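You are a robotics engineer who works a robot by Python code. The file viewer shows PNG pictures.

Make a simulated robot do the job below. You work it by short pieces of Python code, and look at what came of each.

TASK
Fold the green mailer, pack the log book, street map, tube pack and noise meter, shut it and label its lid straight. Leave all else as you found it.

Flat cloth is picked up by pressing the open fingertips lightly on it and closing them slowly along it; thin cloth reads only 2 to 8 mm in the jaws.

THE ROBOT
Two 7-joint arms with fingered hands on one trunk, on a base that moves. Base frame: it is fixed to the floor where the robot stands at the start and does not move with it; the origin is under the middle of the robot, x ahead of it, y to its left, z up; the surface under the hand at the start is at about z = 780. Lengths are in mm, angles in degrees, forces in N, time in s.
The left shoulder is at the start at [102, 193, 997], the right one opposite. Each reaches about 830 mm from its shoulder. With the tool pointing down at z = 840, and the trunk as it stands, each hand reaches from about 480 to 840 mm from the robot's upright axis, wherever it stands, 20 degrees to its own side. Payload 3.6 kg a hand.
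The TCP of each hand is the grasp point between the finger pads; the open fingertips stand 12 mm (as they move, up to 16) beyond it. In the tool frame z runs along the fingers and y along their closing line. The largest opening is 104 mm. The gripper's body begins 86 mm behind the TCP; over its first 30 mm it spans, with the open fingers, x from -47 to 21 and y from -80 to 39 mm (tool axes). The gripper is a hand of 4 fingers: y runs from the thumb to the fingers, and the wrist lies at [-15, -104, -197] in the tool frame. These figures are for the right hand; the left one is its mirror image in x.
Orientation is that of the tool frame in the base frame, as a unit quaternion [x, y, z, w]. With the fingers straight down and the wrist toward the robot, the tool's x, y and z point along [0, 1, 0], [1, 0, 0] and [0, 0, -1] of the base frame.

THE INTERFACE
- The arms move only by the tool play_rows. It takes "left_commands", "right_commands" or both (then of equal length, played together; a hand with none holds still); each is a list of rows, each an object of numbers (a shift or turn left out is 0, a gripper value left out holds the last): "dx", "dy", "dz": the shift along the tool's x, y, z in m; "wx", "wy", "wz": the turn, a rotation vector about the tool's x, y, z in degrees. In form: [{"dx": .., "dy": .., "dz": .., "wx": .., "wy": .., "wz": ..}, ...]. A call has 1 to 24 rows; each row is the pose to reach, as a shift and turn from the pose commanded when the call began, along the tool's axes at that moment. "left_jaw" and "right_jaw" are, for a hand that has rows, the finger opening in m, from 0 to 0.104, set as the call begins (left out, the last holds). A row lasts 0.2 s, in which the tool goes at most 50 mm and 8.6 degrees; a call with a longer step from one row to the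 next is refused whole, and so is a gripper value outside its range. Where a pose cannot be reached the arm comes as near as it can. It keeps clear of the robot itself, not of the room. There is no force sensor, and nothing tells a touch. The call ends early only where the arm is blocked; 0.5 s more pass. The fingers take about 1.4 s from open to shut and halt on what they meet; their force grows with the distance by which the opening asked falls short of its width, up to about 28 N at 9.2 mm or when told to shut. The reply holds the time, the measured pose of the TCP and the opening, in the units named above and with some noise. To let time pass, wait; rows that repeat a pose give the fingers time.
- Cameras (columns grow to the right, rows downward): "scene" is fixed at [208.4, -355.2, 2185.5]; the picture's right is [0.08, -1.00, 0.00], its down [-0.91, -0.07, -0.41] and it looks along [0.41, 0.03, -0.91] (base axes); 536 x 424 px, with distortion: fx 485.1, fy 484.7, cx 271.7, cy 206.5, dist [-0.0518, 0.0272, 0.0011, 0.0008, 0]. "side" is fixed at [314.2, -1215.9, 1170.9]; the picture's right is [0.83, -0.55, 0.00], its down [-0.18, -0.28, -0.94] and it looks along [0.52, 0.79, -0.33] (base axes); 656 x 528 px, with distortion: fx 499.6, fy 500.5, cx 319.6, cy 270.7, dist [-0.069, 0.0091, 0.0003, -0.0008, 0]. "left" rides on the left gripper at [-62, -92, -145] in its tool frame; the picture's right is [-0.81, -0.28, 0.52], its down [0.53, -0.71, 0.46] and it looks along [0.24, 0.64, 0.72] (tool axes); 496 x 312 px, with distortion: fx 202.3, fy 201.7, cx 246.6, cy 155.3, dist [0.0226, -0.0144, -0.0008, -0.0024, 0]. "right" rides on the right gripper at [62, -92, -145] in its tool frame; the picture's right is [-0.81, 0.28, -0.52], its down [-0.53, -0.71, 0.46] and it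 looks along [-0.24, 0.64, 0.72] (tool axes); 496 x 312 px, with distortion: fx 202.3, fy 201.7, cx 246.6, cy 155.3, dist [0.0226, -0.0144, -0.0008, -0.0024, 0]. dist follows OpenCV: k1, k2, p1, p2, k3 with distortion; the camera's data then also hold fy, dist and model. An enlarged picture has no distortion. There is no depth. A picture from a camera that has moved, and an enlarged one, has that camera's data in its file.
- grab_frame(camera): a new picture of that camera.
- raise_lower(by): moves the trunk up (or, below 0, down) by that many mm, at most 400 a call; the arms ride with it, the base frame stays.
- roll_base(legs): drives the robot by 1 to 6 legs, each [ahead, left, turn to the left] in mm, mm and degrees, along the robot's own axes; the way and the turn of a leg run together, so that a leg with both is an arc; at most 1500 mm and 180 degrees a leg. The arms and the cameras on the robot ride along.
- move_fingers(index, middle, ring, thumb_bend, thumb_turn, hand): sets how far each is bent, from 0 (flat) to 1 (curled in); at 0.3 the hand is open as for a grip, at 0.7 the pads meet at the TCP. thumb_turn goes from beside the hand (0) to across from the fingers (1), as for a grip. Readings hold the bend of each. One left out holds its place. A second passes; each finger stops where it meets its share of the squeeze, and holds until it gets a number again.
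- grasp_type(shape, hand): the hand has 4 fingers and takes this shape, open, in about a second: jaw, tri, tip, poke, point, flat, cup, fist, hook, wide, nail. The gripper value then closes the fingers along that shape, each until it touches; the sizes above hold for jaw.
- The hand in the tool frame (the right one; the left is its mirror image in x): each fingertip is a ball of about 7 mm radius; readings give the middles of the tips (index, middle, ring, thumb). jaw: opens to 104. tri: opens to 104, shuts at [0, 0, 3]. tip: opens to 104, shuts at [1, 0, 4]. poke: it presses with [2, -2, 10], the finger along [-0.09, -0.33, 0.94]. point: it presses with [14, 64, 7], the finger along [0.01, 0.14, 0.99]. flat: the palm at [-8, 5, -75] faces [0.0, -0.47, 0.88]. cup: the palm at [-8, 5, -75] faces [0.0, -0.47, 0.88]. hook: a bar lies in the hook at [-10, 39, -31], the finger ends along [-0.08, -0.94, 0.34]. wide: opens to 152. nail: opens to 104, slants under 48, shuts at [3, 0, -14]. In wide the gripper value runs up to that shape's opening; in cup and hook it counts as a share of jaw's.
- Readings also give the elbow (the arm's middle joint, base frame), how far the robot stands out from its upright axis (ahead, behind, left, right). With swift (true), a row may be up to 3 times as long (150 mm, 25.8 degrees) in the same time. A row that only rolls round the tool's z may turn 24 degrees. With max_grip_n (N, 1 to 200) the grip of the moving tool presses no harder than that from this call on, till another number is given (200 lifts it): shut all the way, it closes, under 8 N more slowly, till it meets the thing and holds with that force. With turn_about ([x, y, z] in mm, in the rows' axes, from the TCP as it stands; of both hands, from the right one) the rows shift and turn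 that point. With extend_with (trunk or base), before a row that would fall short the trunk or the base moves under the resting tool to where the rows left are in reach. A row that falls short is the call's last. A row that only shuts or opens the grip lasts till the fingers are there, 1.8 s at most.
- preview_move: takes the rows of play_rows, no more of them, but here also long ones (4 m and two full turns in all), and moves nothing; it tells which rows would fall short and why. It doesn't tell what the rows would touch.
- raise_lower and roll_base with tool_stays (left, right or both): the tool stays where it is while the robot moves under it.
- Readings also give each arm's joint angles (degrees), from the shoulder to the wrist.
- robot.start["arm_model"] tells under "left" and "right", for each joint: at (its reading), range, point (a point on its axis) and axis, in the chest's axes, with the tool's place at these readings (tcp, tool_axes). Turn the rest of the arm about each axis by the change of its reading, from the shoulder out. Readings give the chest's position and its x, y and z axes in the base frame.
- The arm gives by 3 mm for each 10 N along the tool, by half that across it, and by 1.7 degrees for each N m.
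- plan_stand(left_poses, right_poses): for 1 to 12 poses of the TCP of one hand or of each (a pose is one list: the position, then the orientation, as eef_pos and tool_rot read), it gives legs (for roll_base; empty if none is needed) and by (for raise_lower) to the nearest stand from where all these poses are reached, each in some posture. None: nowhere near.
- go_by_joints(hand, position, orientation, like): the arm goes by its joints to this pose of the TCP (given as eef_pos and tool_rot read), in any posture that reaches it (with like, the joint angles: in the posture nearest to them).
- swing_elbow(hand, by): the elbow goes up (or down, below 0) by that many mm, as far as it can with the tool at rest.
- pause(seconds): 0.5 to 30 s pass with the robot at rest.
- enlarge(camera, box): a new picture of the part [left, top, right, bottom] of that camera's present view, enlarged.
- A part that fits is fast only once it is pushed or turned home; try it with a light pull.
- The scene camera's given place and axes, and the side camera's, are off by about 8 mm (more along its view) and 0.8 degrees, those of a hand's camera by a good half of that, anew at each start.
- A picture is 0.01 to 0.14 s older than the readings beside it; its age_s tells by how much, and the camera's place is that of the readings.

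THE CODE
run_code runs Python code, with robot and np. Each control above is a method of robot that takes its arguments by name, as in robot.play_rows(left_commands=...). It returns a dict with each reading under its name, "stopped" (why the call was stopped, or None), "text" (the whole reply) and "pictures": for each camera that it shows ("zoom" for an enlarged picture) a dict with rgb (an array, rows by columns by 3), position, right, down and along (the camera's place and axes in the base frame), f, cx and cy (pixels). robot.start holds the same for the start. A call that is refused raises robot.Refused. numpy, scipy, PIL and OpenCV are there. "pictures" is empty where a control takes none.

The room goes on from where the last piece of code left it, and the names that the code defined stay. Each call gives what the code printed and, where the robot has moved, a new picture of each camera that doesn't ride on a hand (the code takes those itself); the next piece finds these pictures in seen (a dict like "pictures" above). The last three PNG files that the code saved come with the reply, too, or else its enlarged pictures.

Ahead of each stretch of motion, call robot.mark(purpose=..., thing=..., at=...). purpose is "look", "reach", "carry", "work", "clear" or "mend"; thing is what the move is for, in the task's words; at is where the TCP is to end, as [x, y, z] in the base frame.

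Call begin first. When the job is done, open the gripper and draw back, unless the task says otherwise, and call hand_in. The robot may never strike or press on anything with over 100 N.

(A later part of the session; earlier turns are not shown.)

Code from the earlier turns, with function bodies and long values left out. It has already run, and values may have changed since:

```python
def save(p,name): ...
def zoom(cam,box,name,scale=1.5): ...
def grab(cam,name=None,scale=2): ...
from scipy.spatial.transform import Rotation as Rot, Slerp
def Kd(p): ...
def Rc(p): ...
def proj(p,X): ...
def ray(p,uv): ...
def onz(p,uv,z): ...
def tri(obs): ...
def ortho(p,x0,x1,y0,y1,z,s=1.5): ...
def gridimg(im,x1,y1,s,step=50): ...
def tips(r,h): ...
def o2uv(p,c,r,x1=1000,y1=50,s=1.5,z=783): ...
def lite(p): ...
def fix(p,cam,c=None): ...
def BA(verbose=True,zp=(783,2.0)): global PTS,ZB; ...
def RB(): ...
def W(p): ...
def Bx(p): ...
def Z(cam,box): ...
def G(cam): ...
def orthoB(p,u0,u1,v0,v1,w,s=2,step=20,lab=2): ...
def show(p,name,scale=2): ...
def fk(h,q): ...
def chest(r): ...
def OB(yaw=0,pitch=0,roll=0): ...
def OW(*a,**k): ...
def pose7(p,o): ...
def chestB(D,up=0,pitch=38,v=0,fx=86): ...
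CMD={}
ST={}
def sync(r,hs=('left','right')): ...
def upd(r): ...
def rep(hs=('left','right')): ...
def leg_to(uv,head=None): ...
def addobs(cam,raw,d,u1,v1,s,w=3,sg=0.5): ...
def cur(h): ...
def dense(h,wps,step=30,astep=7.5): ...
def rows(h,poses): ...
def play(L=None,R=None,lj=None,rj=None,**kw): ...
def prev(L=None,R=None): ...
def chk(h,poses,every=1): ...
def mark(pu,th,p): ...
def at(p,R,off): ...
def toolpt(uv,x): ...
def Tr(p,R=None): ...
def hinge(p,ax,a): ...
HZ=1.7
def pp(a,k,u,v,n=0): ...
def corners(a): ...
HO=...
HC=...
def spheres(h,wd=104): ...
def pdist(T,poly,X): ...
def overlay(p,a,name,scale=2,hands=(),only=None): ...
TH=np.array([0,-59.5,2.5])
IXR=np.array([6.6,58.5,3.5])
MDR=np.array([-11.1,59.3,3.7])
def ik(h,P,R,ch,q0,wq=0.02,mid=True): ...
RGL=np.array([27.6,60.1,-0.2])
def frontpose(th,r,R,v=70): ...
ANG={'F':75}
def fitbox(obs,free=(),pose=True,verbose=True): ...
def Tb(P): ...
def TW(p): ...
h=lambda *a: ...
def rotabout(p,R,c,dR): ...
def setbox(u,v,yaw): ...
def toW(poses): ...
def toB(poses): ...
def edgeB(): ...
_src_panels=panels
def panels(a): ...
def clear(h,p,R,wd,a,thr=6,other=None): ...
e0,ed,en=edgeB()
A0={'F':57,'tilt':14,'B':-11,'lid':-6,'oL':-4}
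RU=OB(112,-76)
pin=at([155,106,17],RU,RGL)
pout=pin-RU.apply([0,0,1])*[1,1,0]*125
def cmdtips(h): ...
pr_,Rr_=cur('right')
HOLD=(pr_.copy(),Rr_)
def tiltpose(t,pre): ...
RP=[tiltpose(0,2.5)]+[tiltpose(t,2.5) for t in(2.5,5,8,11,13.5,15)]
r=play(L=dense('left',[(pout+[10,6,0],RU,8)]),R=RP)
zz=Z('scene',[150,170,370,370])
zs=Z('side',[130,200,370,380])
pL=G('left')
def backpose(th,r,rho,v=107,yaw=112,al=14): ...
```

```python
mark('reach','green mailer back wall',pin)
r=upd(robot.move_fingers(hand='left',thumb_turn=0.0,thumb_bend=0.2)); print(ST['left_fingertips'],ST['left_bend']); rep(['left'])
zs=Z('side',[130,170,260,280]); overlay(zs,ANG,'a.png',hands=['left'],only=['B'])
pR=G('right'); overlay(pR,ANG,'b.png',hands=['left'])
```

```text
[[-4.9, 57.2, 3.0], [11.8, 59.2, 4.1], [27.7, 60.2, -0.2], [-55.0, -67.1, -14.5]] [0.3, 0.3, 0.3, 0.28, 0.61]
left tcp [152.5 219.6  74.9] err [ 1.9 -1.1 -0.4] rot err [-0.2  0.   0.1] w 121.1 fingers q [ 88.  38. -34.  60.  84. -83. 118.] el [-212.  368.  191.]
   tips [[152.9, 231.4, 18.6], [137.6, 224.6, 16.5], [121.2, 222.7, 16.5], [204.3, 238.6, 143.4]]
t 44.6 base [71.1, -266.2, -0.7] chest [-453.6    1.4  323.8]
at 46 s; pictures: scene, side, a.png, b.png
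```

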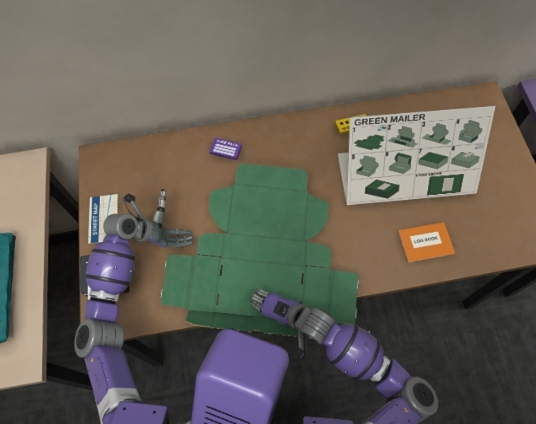

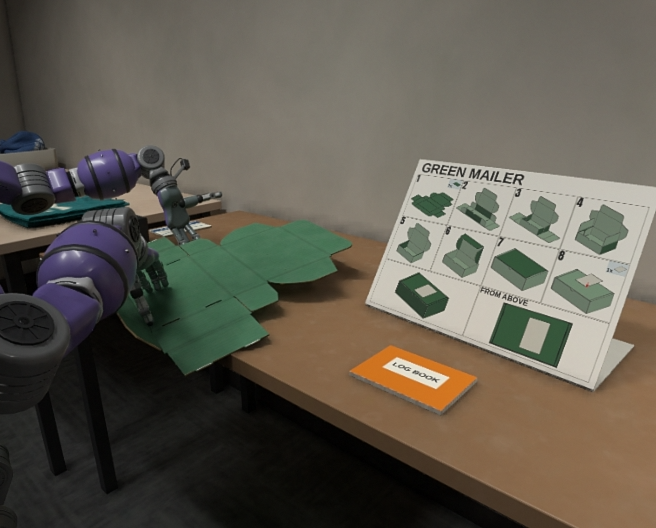

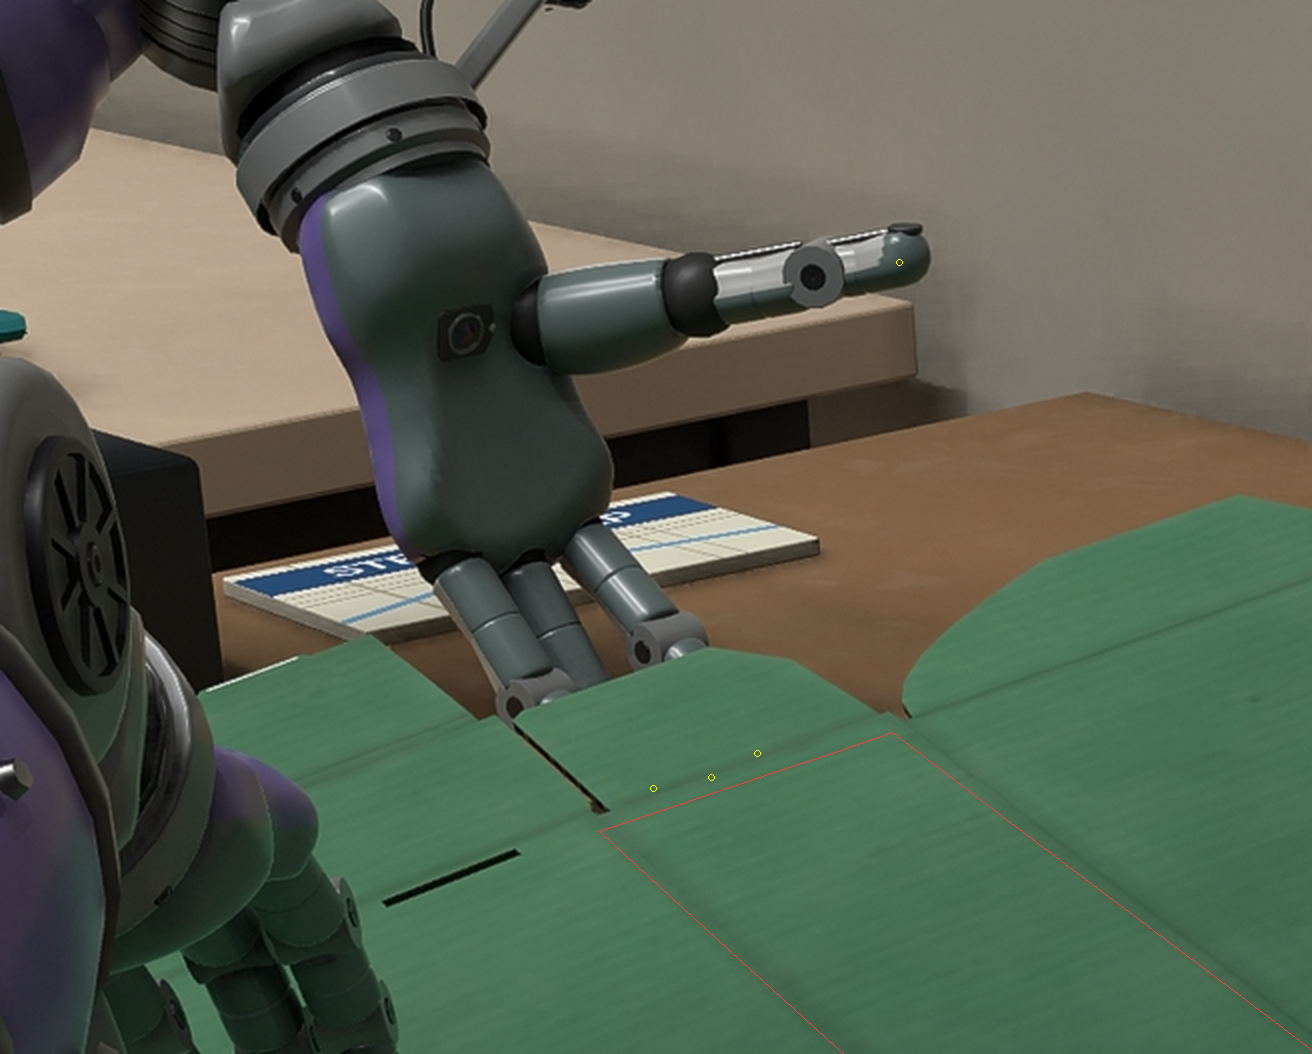

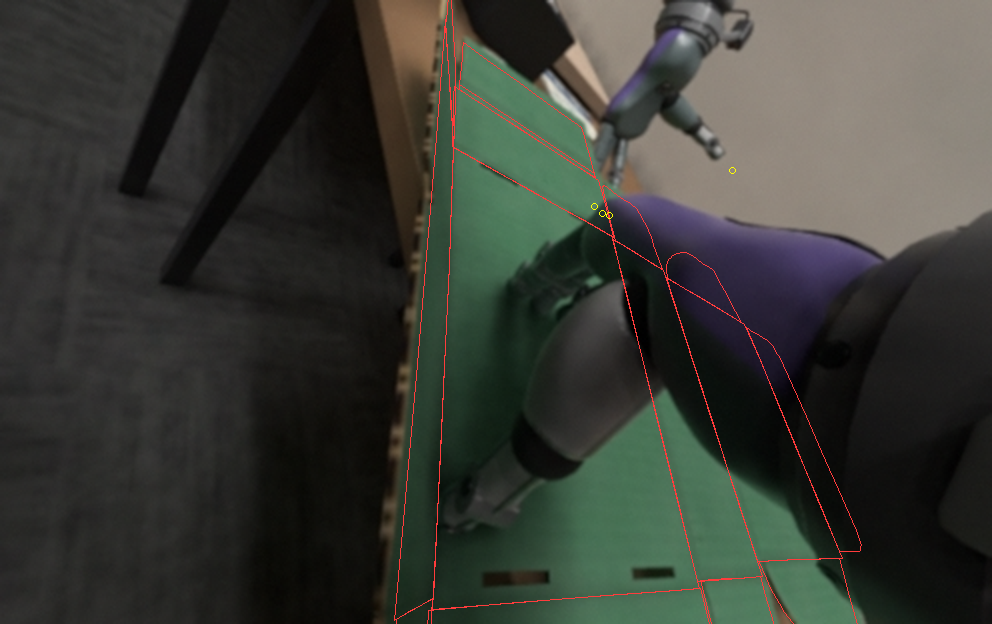

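```python
def tooltips(h):
    p,R=CMD[h]; return R.inv().apply(cmdtips(h)-p)
print(tooltips('left'),tooltips('right'))
zs=Z('side',[130,170,260,280]); overlay(zs,ANG,'a.png',hands=['left'],only=['B'])
zz=Z('scene',[100,170,240,280]); overlay(zz,ANG,'b.png',hands=['left'])
```

```text
[[  -6.5   59.1    3.7]
 [  11.    59.9    4.6]
 [  26.6   60.9    0.7]
 [-108.1  -34.5  -83.9]] [[  5.3  58.5   3.3]
 [-11.6  59.4   4.3]
 [-28.   59.4   0.8]
 [ -0.3 -57.2   2.1]]
at 49 s; pictures: scene, side, a.png, b.png
```

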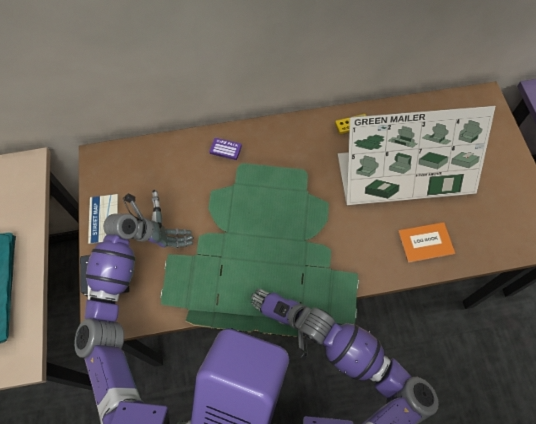

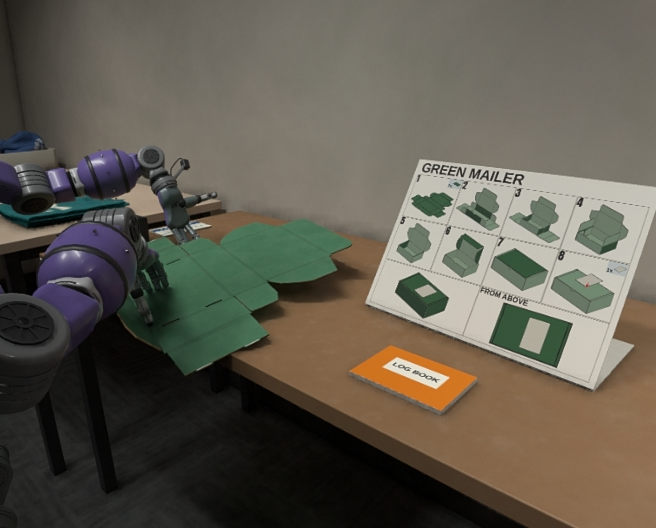

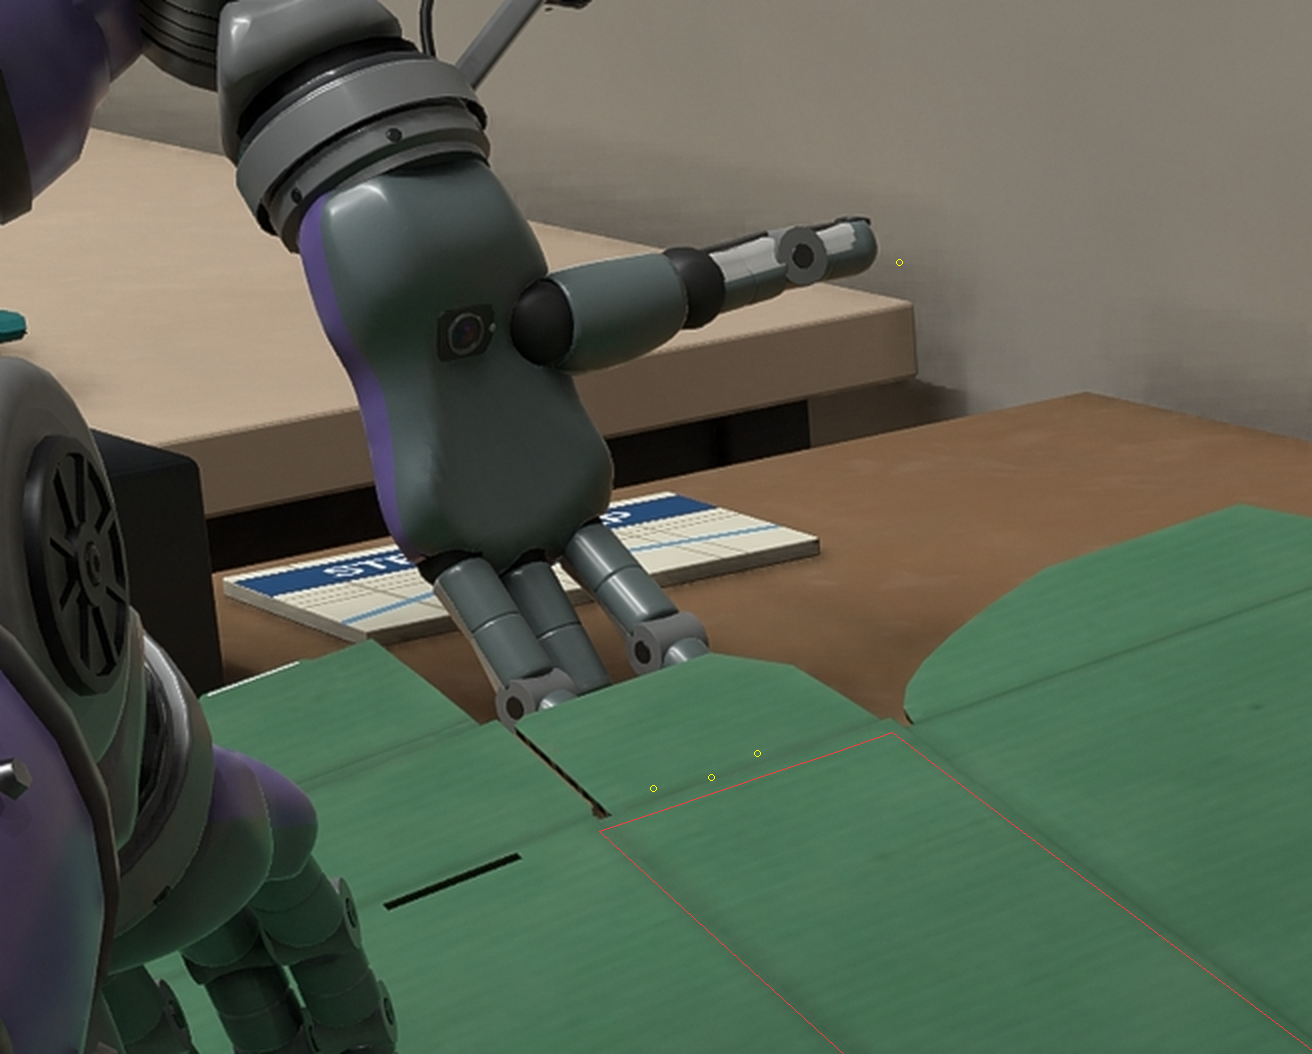

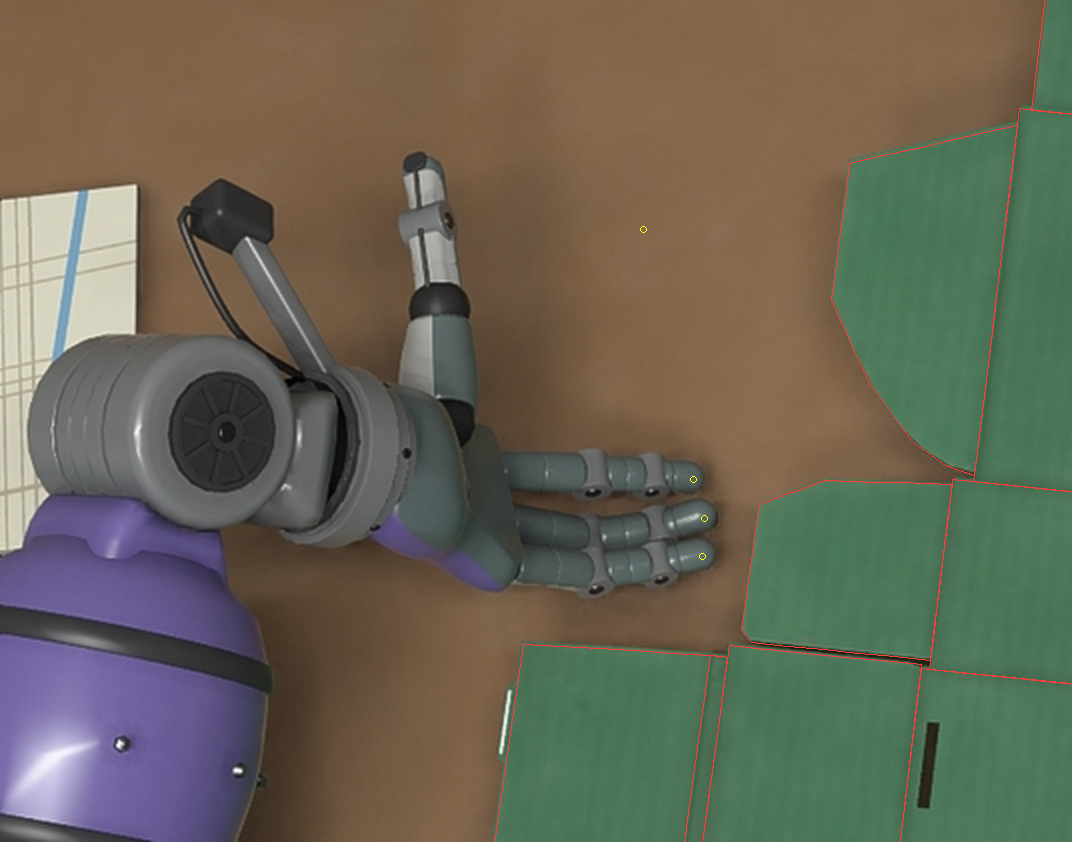

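```python
ASIDE={'left':True,'right':True}
TA=[(108,-34.5,-84,7.3),(86,-34,-85,9),(52,-33,-87,11),(10,-31,-90,15)]
def spheres(h,wd=104):
    f=wd/104; out=[]; nm=[]
    for k in HO:
        J=np.array(HO[k])*f+np.array(HC[k])*(1-f); J[:3,2]+=np.array([4,3,1])*4*f*(1-f)
        if k=='th' and ASIDE[h]: J=np.array(TA,float)
        for i in range(3):
            for t in np.linspace(0,1,4,endpoint=False): out.append(J[i]*(1-t)+J[i+1]*t); nm.append(k+str(i))
    for x in(6,-12,-31):
        for t in np.linspace(0,1,7): out.append([x*(1-.3*t)-4*t,18-85*t,-88-55*t,15+10*t]); nm.append('palm')
    out+=[[-15,-71,-153,38],[-15,-104,-197,50],[62,-92,-145,20],[35,-85,-150,14]]; nm+=['flange','wrist','cam','cam']
    out=np.array(out,float)
    if h=='left': out[:,0]*=-1
    return out,nm
RC=OB(5,17,-3); pC=at([12,12,10.3],RC,MDR)
print(pC,[ (pC+RC.apply(t)).round(1) for t in(IXR,MDR,[-27.9,59.3,.7])])
for th in(100,130,135,140,145): print(th,clear('right',pC,RC,104,{'F':57,'B':th},8))
BS=[(18,0,112,14),(28,8,110,10),(40,16,108,6),(52,24,106,3),(64,31,104,0),(76,37,103,-2),(88,42,102,-3),(100,46,102,-3),(112,49,102,-2),(122,51,102,0),(132,52,102,2),(141,53,102,4)]
BP=[backpose(th,74,rho,107,yw,al) for th,rho,yw,al in BS]
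for b_,(p,R) in zip(BS,BP): print(b_[0],p,clear('left',p,R,104,{'F':57,'B':b_[0]},5,other=('right',pC,RC,104)))
chk('left',BP,2); 
pr_,Rr_=cur('right')
hov=at([-5,5,75],RC,MDR)
RP=dense('right',[tiltpose(8,1)+(4,),(pr_+[8,6,30],Rr_,12),(hov,RC,25)])
chk('right',RP+[(pC,RC)],2)
ASIDE['right']=False
for p,R in RP: print(p,clear('right',p,R,104,{'F':57,'tilt':7},8))
ASIDE['right']=True
```

```text
[-46.4  18.2  -4.1] [array([ 9.9, 29.6,  9.4]), array([12. , 12. , 10.3]), array([12.3, -4.7, 14. ])]
100 base/ix0:-1 F/th0:-4 eFL/th0:-4 table/ix0:2
130 base/ix0:-1 F/th0:-4 eFL/th0:-4 table/ix0:2
135 base/ix0:-1 F/th0:-4 eFL/th0:-4 table/ix0:2
140 base/ix0:-1 F/th0:-4 lid/palm:3 eFL/th0:-4 table/ix0:2
145 base/ix0:-1 F/th0:-4 B/rg1:6 lid/palm:-10 tuck/wrist:-10 eFL/th0:-4 table/ix0:2
18 [183.3 103.7  74.3] B/rg1:-7 lid/rg0:-3 eBL/rg1:-9 dL/ix1:-8
28 [169.6 106.4  91.2] B/rg1:-6 lid/rg0:-2 eBL/rg1:-9 dL/ix1:-9
40 [152.2 109.4 107.6] B/rg1:-5 lid/rg0:-2 eBL/rg1:-9 dL/ix2:-8
52 [132.3 111.4 120.5] B/rg1:-5 lid/rg0:-2 eBL/rg1:-10 dL/ix2:-4
64 [111.6 113.5 129.6] B/rg1:-4 lid/rg0:-2 eBL/rg1:-10 dL/ix2:-3
76 [ 90.6 115.1 135.2] B/rg1:-4 lid/rg0:-2 eBL/rg2:-10 dL/rg0:-0
88 [ 70.  115.6 137.6] B/rg1:-3 lid/rg0:-2 eBL/rg2:-10 dL/rg0:-0
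100 [ 50.2 115.6 136.8] B/rg1:-4 lid/rg0:-2 eBL/rg2:-10 dL/rg0:-1
112 [ 31.7 114.6 133.2] B/rg1:-4 lid/rg0:-2 eBL/rg1:-9 dL/rg0:-1
122 [ 17.7 112.5 128.1] B/rg1:-5 lid/rg0:-2 eBL/rg1:-7 dL/rg1:-2
132 [  5.8 110.5 121.3] B/rg1:-5 lid/rg0:-2 eBL/rg1:-5 dL/rg1:-3
141 [ -3.9 108.4 113.6] B/rg1:-4 lid/rg0:-2 eBL/rg1:-4 dL/rg1:-4
0 [183. 104.  74.] e 0.0 [ 93.  25. -40.  57.  78. -77. 127.] el [-174.  309.  186.] wr [107. 252. 223.]
2 [152. 109. 108.] e 0.0 [ 80.  34. -32.  77.  83. -65. 117.] el [-224.  353.  147.] wr [ 49. 281. 208.]
4 [112. 113. 130.] e 0.0 [ 68.  38. -25.  88.  90. -57. 101.] el [-268.  374.  120.] wr [  4. 301. 187.]
6 [ 70. 116. 138.] e 0.0 [ 58.  39. -19.  97.  95. -52.  87.] el [-306.  385.  101.] wr [-35. 310. 169.]
8 [ 32. 115. 133.] e 0.0 [ 48.  41. -14. 106.  94. -46.  83.] el [-347.  394.   89.] wr [-79. 308. 155.]
10 [  6. 110. 121.] e 0.0 [ 40.  43. -12. 114.  86. -41.  87.] el [-379.  401.   85.] wr [-116.  297.  147.]
11 [ -4. 108. 114.] e 0.0 [ 37.  43. -12. 117.  82. -39.  89.] el [-391.  402.   83.] wr [-131.  291.  141.]
0 [-57. -43.  13.] e 0.0 [ 74.  44. -53. 120.  61. -61. -13.] el [-266. -392.  143.] wr [-106. -157.  199.]
2 [-52. -40.  33.] e 0.0 [ 74.  45. -52. 123.  59. -60. -12.] el [-268. -394.  144.] wr [-116. -157.  212.]
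4 [-51. -32.  45.] e 0.0 [ 71.  43. -49. 128.  48. -62.  -1.] el [-273. -387.  132.] wr [-137. -147.  217.]
6 [-54. -22.  49.] e 0.0 [ 66.  37. -48. 132.  30. -71.  16.] el [-278. -362.  104.] wr [-166. -120.  216.]
8 [-57. -11.  53.] e 0.0 [ 64.  30. -50. 135.  14. -83.  30.] el [-277. -327.   80.] wr [-191.  -86.  216.]
10 [-60.   0.  57.] e 0.0 [ 64.  22. -55. 135.   0. -95.  41.] el [-271. -287.   65.] wr [-209.  -48.  217.]
12 [-63.  11.  61.] e 0.0 [  65.   14.  -59.  132.  -12. -106.   51.] el [-262. -244.   59.] wr [-220.   -7.  219.]
13 [-46.  18.  -4.] e 0.0 [ 61.  17. -63. 122. -15. -94.  57.] el [-280. -259.   50.] wr [-203.   -0.  155.]
[-56.6 -43.3  13.3] base/th0:-2 F/th0:-2 table/ix0:8
[-54.4 -41.5  23.1] base/th0:6 F/th0:6
[-52.2 -39.7  32.8] 
[-50.  -37.9  42.6] 
[-51.5 -32.5  44.6] 
[-53.  -27.   46.6] 
[-54.5 -21.6  48.6] F/th0:3
[-56.  -16.1  50.6] F/th0:-1
[-57.4 -10.6  52.6] F/th0:-6
[-58.9  -5.2  54.6] F/th0:-9
[-60.4   0.3  56.6] F/th0:-8
[-61.9   5.8  58.6] F/th0:-8
[-63.4  11.2  60.6] F/th0:-8
at 49 s; pictures: none, as the robot has not moved
```

```python
RC=OB(5,15,3); pC=at([16,10,10.3],RC,MDR)
print([ (pC+RC.apply(t)).round(1) for t in(IXR,MDR,[-27.9,59.3,.7])])
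pin=at([154,105,16],RU,RGL)
mark('reach','green mailer back wall',pin)
r=play(L=dense('left',[(pin,RU,22)])); rep(['left'])
if not r['stopped']:
    hov=np.array([-42,-12,88.]); Rh=OB(35,14,0)
    RP=dense('right',[tiltpose(8,0.5)+(2,),(pr_+[6,4,16],Rr_,7),(pr_+[12,10,48],OB(58,10,-5),18),(hov,Rh,25)])
    mark('reach','green mailer base',pC)
    r=play(R=RP); 
    r=upd(robot.move_fingers(hand='right',thumb_turn=0.0,thumb_bend=0.45)); rep()
zz=Z('scene',[150,170,370,370]); overlay(zz,ANG,'b.png',hands=['left','right']); zs=Z('side',[110,180,370,380]); overlay(zs,ANG,'a.png',hands=['left']); print(tooltips('right'))
```

```text
[array([13.4, 27.5, 11.2]), array([16. , 10. , 10.3]), array([16.9, -6.9, 12.3])]
left tcp [186.5 104.1  74.9] err [1.4 2.4 0.6] rot err [-0.1 -0.1 -0.7] w 149.1 fingers q [ 93.  24. -38.  56.  77. -78. 125.] el [-171.  304.  188.]
   tips [[187.2, 116.0, 18.6], [171.8, 109.4, 16.4], [155.4, 107.7, 16.5], [260.2, 211.6, 129.9]]
t 51.5 base [71.1, -266.1, -0.7] chest [-453.5    1.8  323.8]
left tcp [186.4 102.2  74.4] err [1.3 0.5 0.1] rot err [-0.1 -0.1 -0.3] w 149.1 fingers q [ 93.  24. -38.  56.  76. -78. 126.] el [-174.  303.  184.]
   tips [[187.0, 114.1, 18.2], [171.7, 107.4, 15.9], [155.3, 105.6, 16.0], [259.4, 210.2, 129.4]]
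right tcp [-41.  -12.4  88.2] err [ 1.  -0.4  0.2] rot err [ 0.2  0.1 -0.1] w 88.6 fingers q [ 72.  34. -47. 132.  32. -79.  34.] el [-249. -345.  116.]
   tips [[2.5, 26.0, 99.0], [14.4, 11.9, 98.6], [22.3, -2.3, 101.8], [-92.4, -10.0, 77.9]]
t 55.4 base [71.1, -266.2, -0.7] chest [-453.1    1.5  323.8]
[[  6.3  58.9   3.3]
 [-10.6  60.4   4.7]
 [-27.5  59.5   0.4]
 [ 31.  -41.7   0.9]]
at 55 s; pictures: scene, side, b.png, a.png
```

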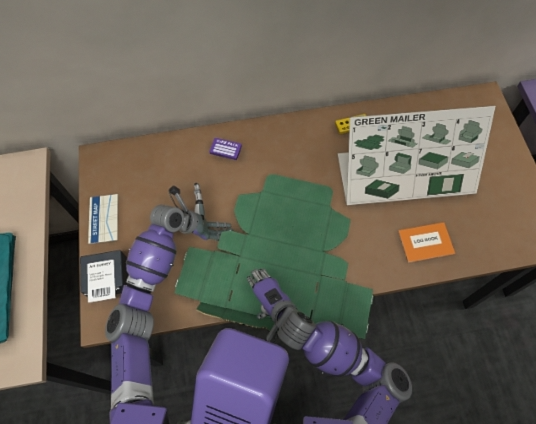

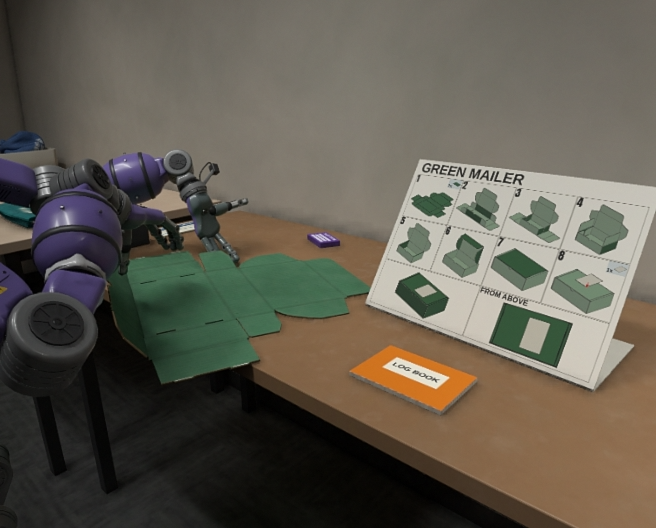

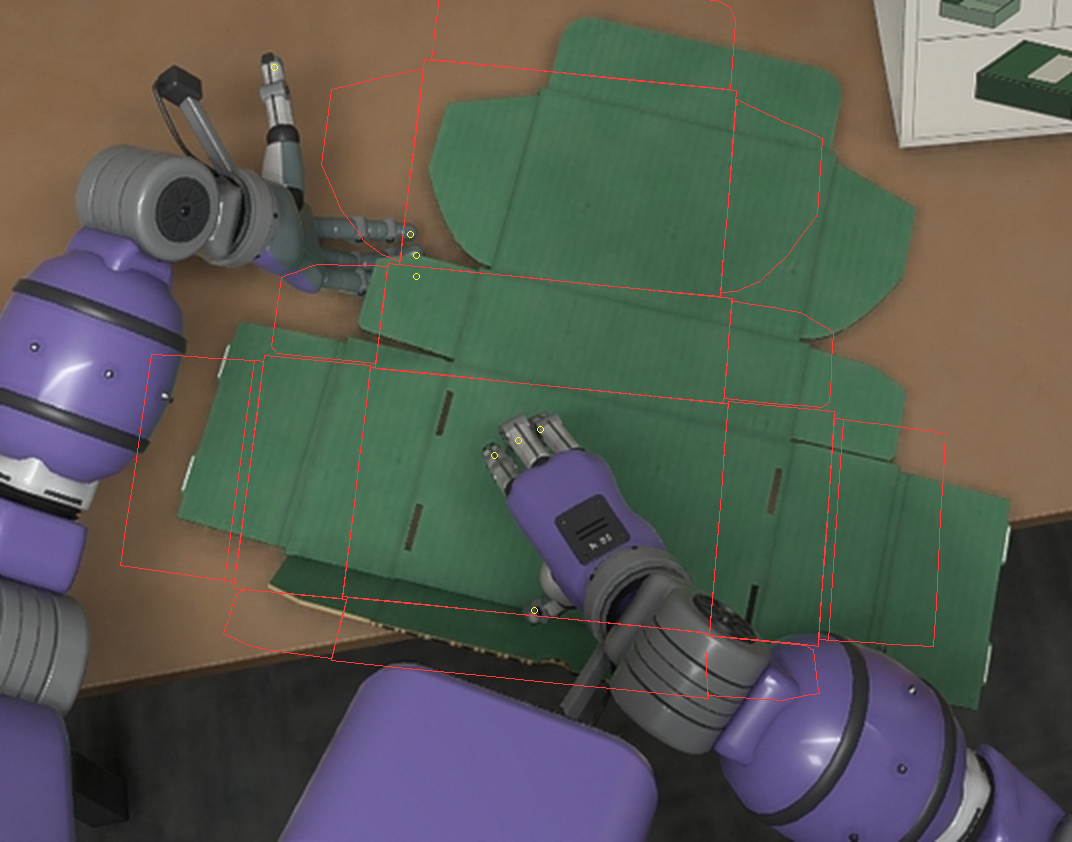

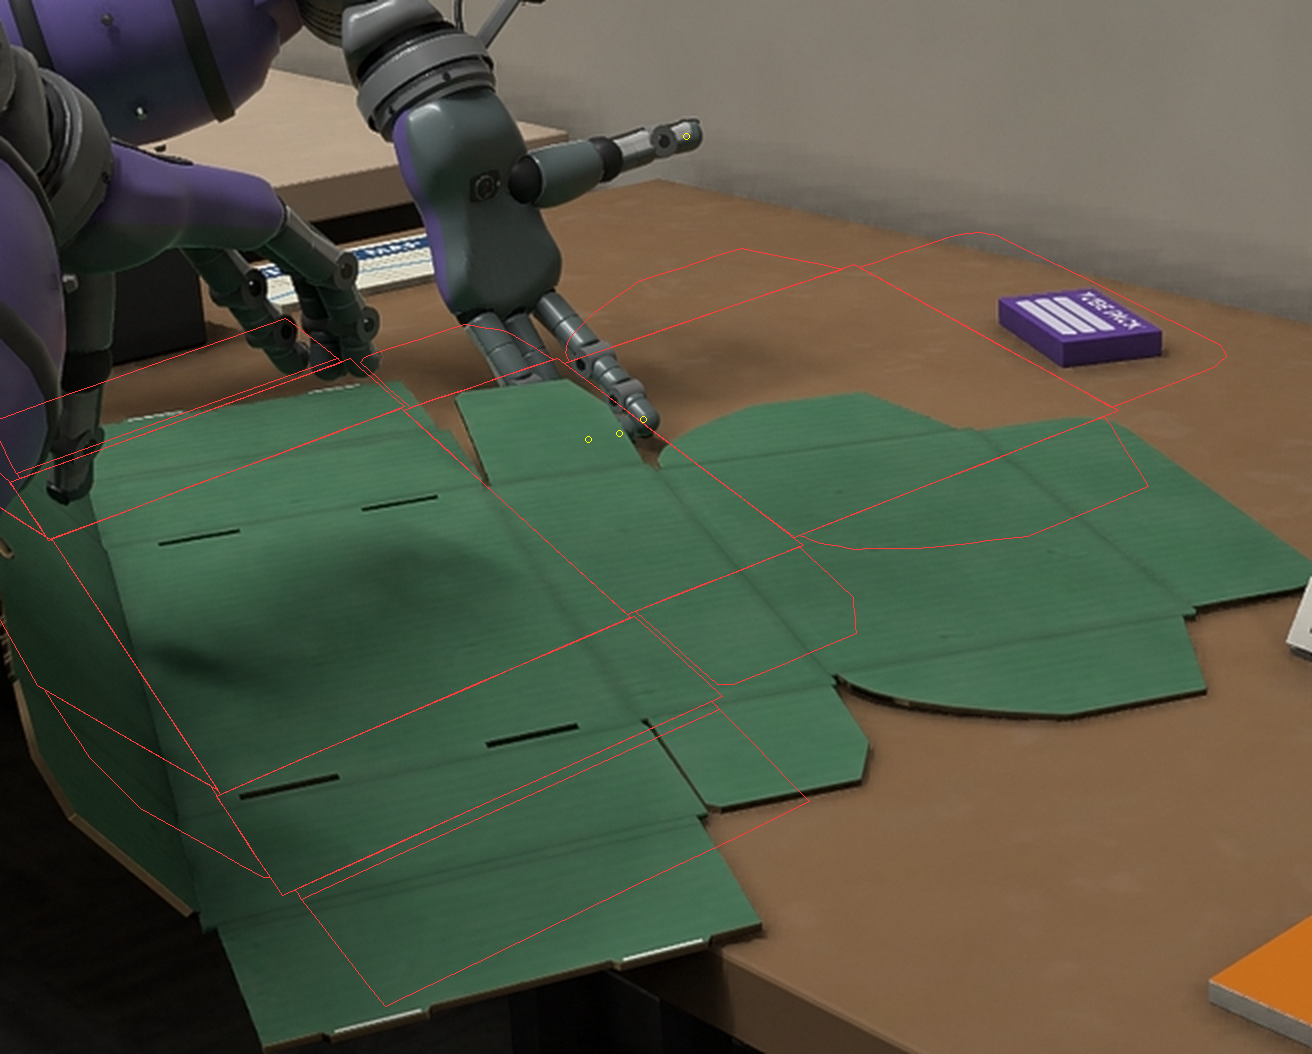

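```python
_p2=panels
def panels(a):
    P=_p2(a)
    if a.get('rx',0) or a.get('ry',0) or a.get('dz',0):
        H=Tr([0,0,a.get('dz',0)],Rot.from_rotvec(np.radians([a.get('rx',0),a.get('ry',0),0]))); P={k:(H@T,pl_) for k,(T,pl_) in P.items()}
    return P
ANG.update(tilt=0,B=0,lid=0,oL=0,eBL=20,rx=2,ry=0,dz=5); setbox(-45,-50,-23)
fitbox([(zs,h(400,503),'base',42,119.3),(zs,h(199,537),'base',-42,119.3),(zs,h(532,735),'base',42,-119.3),(zs,h(289,786),'base',-42,-119.3),(zs,h(760,924),'iR',73.3,-280.6),(zs,h(1206,688),'dR',279,-180),(zs,h(860,393),'dL',279,180),(zs,h(862,778),'eBR',137,-197.4),(zs,h(567,380),'eBL',137,197.4),(zs,h(402,382),'iL',73.3,280.6),(zs,h(488,484),'eBL',82,123.5),
 (zz,h(445,413),'base',42,119.3),(zz,h(414,527),'base',-42,119.3),(zz,h(775,491),'base',42,-119.3),(zz,h(447,103),'dL',279,180),(zz,h(914,209),'dR',279,-180),(zz,h(373,270),'eBL',137,197.4),(zz,h(240,323),'iL',73.3,280.6),(zz,h(179,516),'iL',-73.3,280.6),(zz,h(1009,499),'iR',73.3,-280.6)],['rx','ry','dz','B','lid','eBL','oL'])
print('wall end',pp(ANG,'B',154,123),pp(ANG,'B',80,123),'ear',pp(ANG,'eBL',137,197)); rep(); print(edgeB())
overlay(zz,ANG,'b.png',hands=['left','right']); pR=G('right'); overlay(pR,ANG,'a.png',hands=['left']); overlay(G('left'),ANG,'c.png',hands=['left']); print(tooltips('right'))
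```

```text
box in table frame [-38.3 -37.9   0. ] yaw -23.38 {'F': 57.0, 'tilt': 0.0, 'B': -0.7, 'lid': -2.9, 'oL': -0.4, 'eBL': 11.5, 'rx': 1.9, 'ry': -1.9, 'dz': 6.5} res mm [-0.4 -0.2 -0.4  0.1  0.1 -0.9 -0.1 -0.6  0.9  2.8 -0.4  0.   0.7  0.2  0.1 -2.2 -0.1  2.5 -1.7  0.   0.3 -0.1 -0.3  0.7 -0.2  1.1 -0.3 -0.   0.3  0.8  0.5
 -1.2  1.5 -6.9 -0.6 -0.1 -1.2  2.2  0.1  1.3]
wall end [153.8 122.8  16.6] [ 79.8 122.8  15. ] ear [136.5 194.8  33.2]
left tcp [169.3 167.   74.4] err [1.2 0.7 0.1] rot err [-0.1 -0.1 -0.3] w 149.1 fingers q [ 93.  24. -38.  56.  76. -78. 126.] el [-215.  317.  184.]
   tips [[168.3, 178.8, 18.2], [154.0, 170.0, 15.9], [138.0, 166.0, 16.0], [227.0, 283.8, 129.4]]
right tcp [-40.5  22.7  88.2] err [ 1.  -0.2  0.2] rot err [ 0.2  0.2 -0.1] w 88.6 fingers q [ 72.  34. -47. 132.  32. -79.  34.] el [-202. -335.  116.]
   tips [[-2.6, 66.5, 99.0], [11.1, 54.2, 98.6], [20.8, 41.2, 101.8], [-91.8, 18.1, 77.9]]
t 55.4 base [71.1, -266.2, -0.7] chest [-450.7  -19.4  323.8]
(array([-68.9,  11.5,   0. ]), array([-0.4,  0.9,  0. ]), array([0.9, 0.4, 0. ]))
[[  6.3  58.9   3.3]
 [-10.6  60.4   4.7]
 [-27.5  59.5   0.4]
 [ 31.  -41.7   0.9]]
at 55 s; pictures: scene, side, b.png, a.png, c.png
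```

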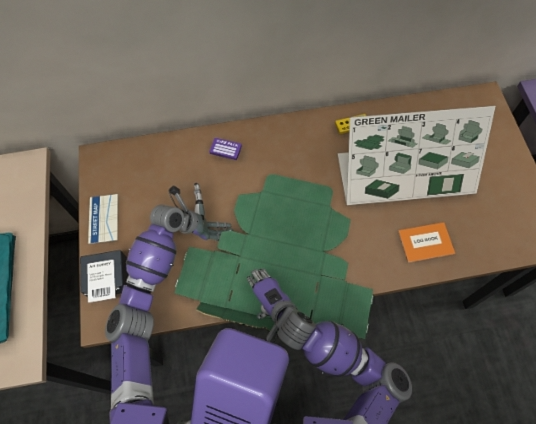

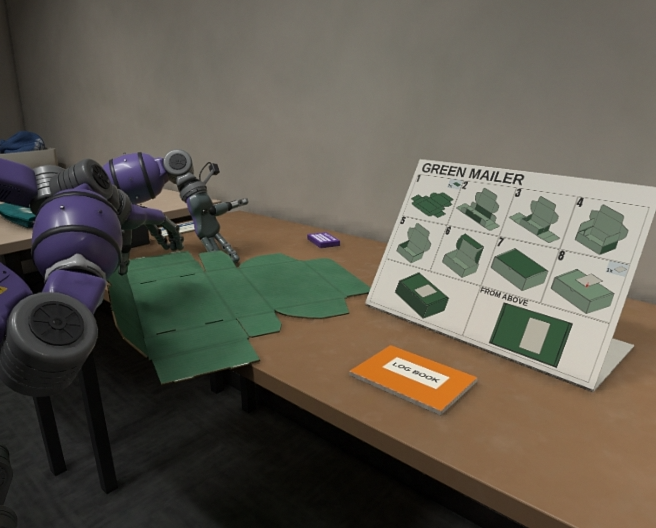

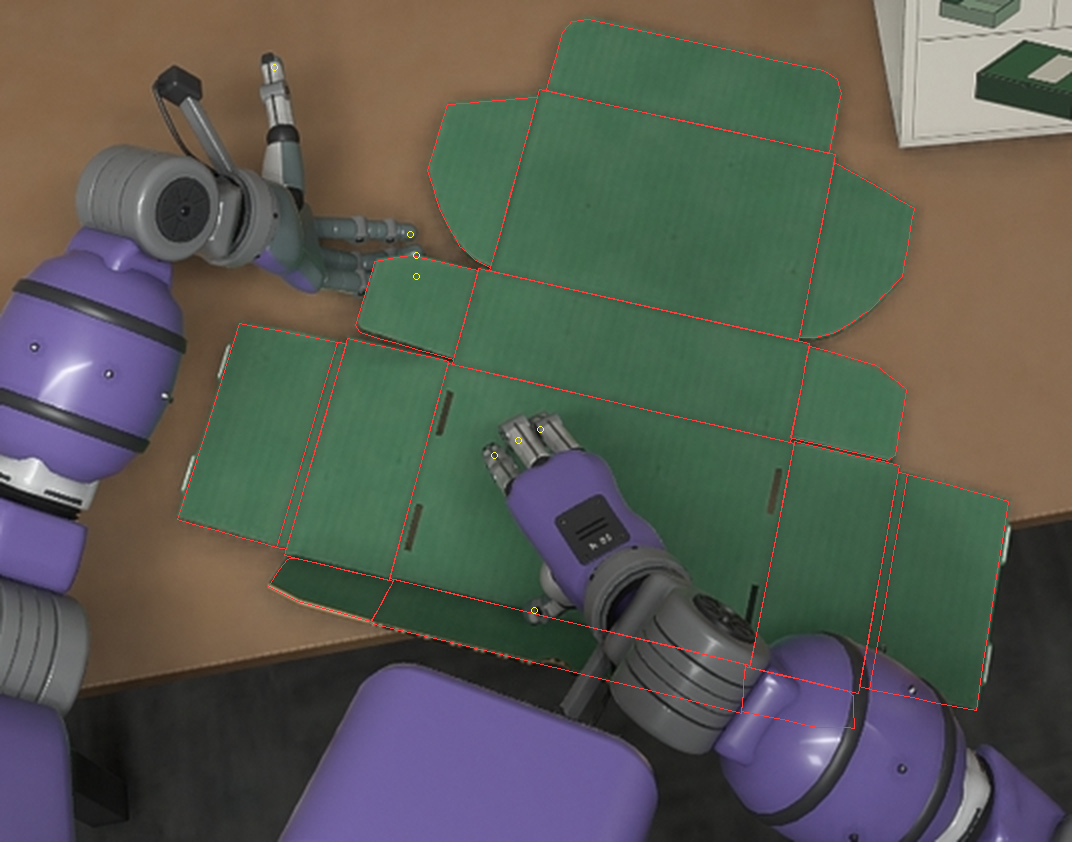

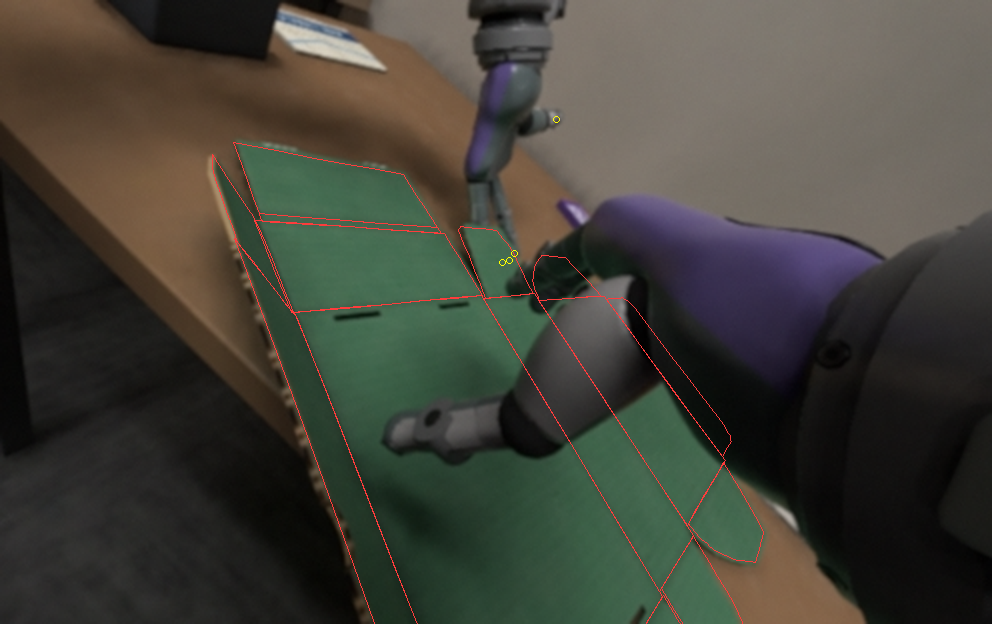

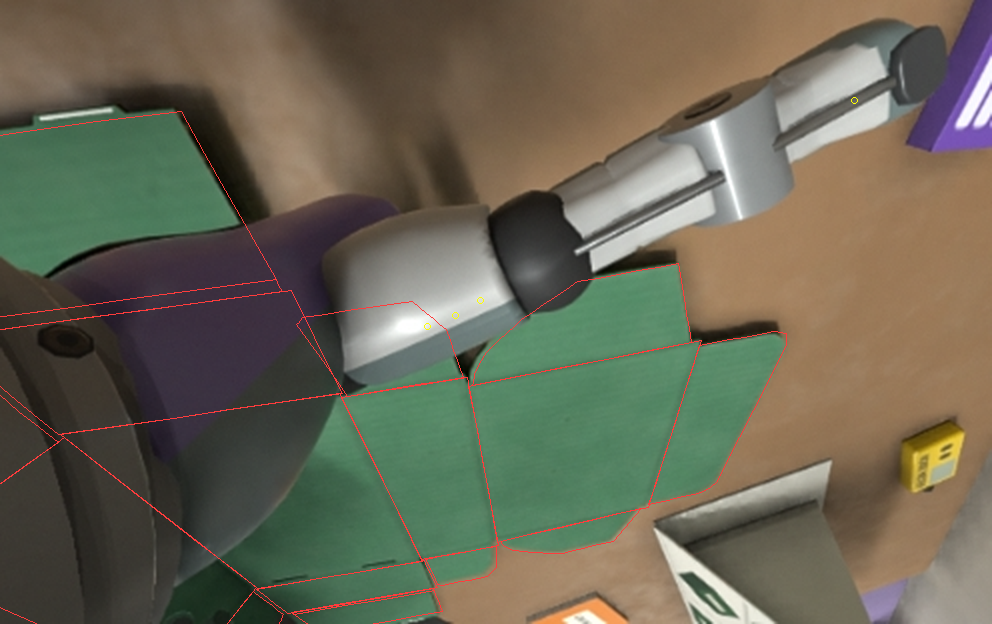

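```python
e0,ed,en=edgeB()
RBh=OB(55,0,0); pB=at([16,10,0],RBh,MDR); pB[2]=13.7; HOLD=(pB,RBh); print(pB,pB+RBh.apply(TH),(pB+RBh.apply(TH)-e0)@en)
ASIDE['right']=False
A1={'F':57,'tilt':22,'B':-2,'lid':-2}
print('wall',pp(A1,'B',153,107),'ear',pp(A1,'eBL',137,197),pp(A1,'eBL',87,197),'flap',pp(A1,'iL',73,280))
pl_,Rl_=cur('left')
for t in(6,10,14,18,22): print(t,clear('left',pl_,Rl_,104,dict(A1,tilt=t),8),'|',clear('left',pl_+[18,0,0],Rl_,104,dict(A1,tilt=t),8))
def ringpose(c,yaw,al,rho=0):
    R=Rot.from_rotvec([0,-np.radians(rho),0])*OB(yaw,-90+al); return at(c,R,RGL),R
cw=pp(A1,'B',151,107,-9.5); print(cw)
INS=[ringpose([158,166,17],118,13),ringpose([156,135,28],112,3),ringpose([153,108,48],108,-7),ringpose(cw,106,-14,12)]
for p,R in INS: print(p,clear('left',p,R,104,A1,8))
chk('left',INS)
RP=dense('right',[(tiltpose(8,0)[0]+[0,0,25],tiltpose(8,0)[1],22),tiltpose(8,0)+(9,)])+[tiltpose(t,2.5) for t in(10,13,16,19,22)]
for p,R in RP[:-5]: print(p,clear('right',p,R,104,{'F':57,'tilt':2},8))
chk('right',RP,3)
```

```text
[-27.1 -32.2  13.7] [-61.2 -80.9  11.2] -29.63612426871029
wall [137.1 100.2  89.7] ear [119.5 189.5  98.1] [ 72.  190.5  82.5] flap [ 56.6 272.9  90.3]
6 eBL/rg1:-9 | eBL/rg1:-9
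10 eBL/rg2:0 | eBL/rg2:1
14  | 
18  | 
22  | 
[138.2 101.6  80.1]
[188.8 166.8  75.5] 
[182.8 142.2  88. ] 
[177.  123.3 107.7] eBL/palm:-2
[148.1 123.  141.9] B/rg0:-0 lid/rg0:0 eBL/palm:-14 dL/ix0:2
0 [189. 167.  76.] e 0.0 [ 98.  19. -39.  43.  78. -77. 118.] el [-192.  297.  206.] wr [ 96. 309. 222.]
1 [183. 142.  88.] e 0.0 [ 97.  17. -35.  39.  86. -78. 107.] el [-191.  288.  200.] wr [ 97. 314. 203.]
2 [177. 123. 108.] e 0.0 [ 96.  15. -30.  35.  93. -80.  99.] el [-189.  279.  198.] wr [ 98. 317. 187.]
3 [148. 123. 142.] e 0.0 [ 86.  20. -24.  53.  99. -76.  94.] el [-223.  303.  154.] wr [ 64. 327. 179.]
[-38.4   8.9  76.4] 
[-35.3  -5.1  64.7] 
[-32.2 -19.1  53.1] 
[-29.  -33.   41.5] 
[-29.  -33.   33.2] 
[-29.  -33.   24.8] base/th0:6
[-29.  -33.   16.5] base/th0:-2
0 [-38.   9.  76.] e 0.0 [ 72.  37. -47. 131.  36. -76.  29.] el [-206. -352.  122.] wr [-131. -102.  247.]
3 [-29. -33.  41.] e 0.0 [ 71.  44. -47. 126.  47. -69.  14.] el [-219. -387.  138.] wr [-101. -138.  226.]
6 [-29. -33.  16.] e 0.0 [ 68.  44. -47. 124.  45. -66.  12.] el [-229. -387.  128.] wr [-101. -138.  201.]
9 [-31. -34.  17.] e 0.0 [ 61.  46. -45. 128.  36. -58.  13.] el [-254. -399.  119.] wr [-125. -148.  184.]
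11 [-32. -34.  18.] e 0.0 [ 56.  47. -43. 130.  29. -53.  13.] el [-273. -407.  112.] wr [-142. -156.  171.]
at 55 s; pictures: none, as the robot has not moved
```

```python
mark('mend','green mailer',RP[-1][0])
r=play(R=RP,rj=104); rep(); print(ST['right_fingertips'])
ANG.update(A1,rx=0,ry=0,dz=0,eBL=0,oL=0)
zz=Z('scene',[150,150,390,370]); overlay(zz,ANG,'b.png',hands=['left','right']); zs=Z('side',[110,160,390,390]); overlay(zs,ANG,'a.png',hands=['left'])
```

```text
left tcp [169.  166.9  74.7] err [0.9 0.7 0.4] rot err [-0.1 -0.1 -0.3] w 149.2 fingers q [ 93.  24. -38.  56.  76. -78. 126.] el [-212.  318.  186.]
   tips [[168.0, 178.7, 18.5], [153.7, 170.0, 16.2], [137.7, 166.0, 16.3], [226.7, 283.8, 129.7]]
right tcp [-32.5 -34.2  20.5] err [-0.2  0.3  2.2] rot err [-0.4  0.3  0.2] w 96.1 jaw q [ 59.  49. -47. 130.  29. -52.  16.] el [-265. -412.  122.]
   tips [[-6.4, 16.9, 34.1], [8.0, 7.7, 37.1], [19.8, -3.9, 45.2], [-62.8, -81.5, 1.7]]
t 58.3 base [71.1, -266.2, -0.7] chest [-451.   -19.4  323.8]
[[6.6, 58.5, 3.5], [-10.7, 59.5, 4.3], [-28.4, 58.8, -0.9], [-0.1, -59.3, 0.5]]
at 59 s; pictures: scene, side, b.png, a.png
```

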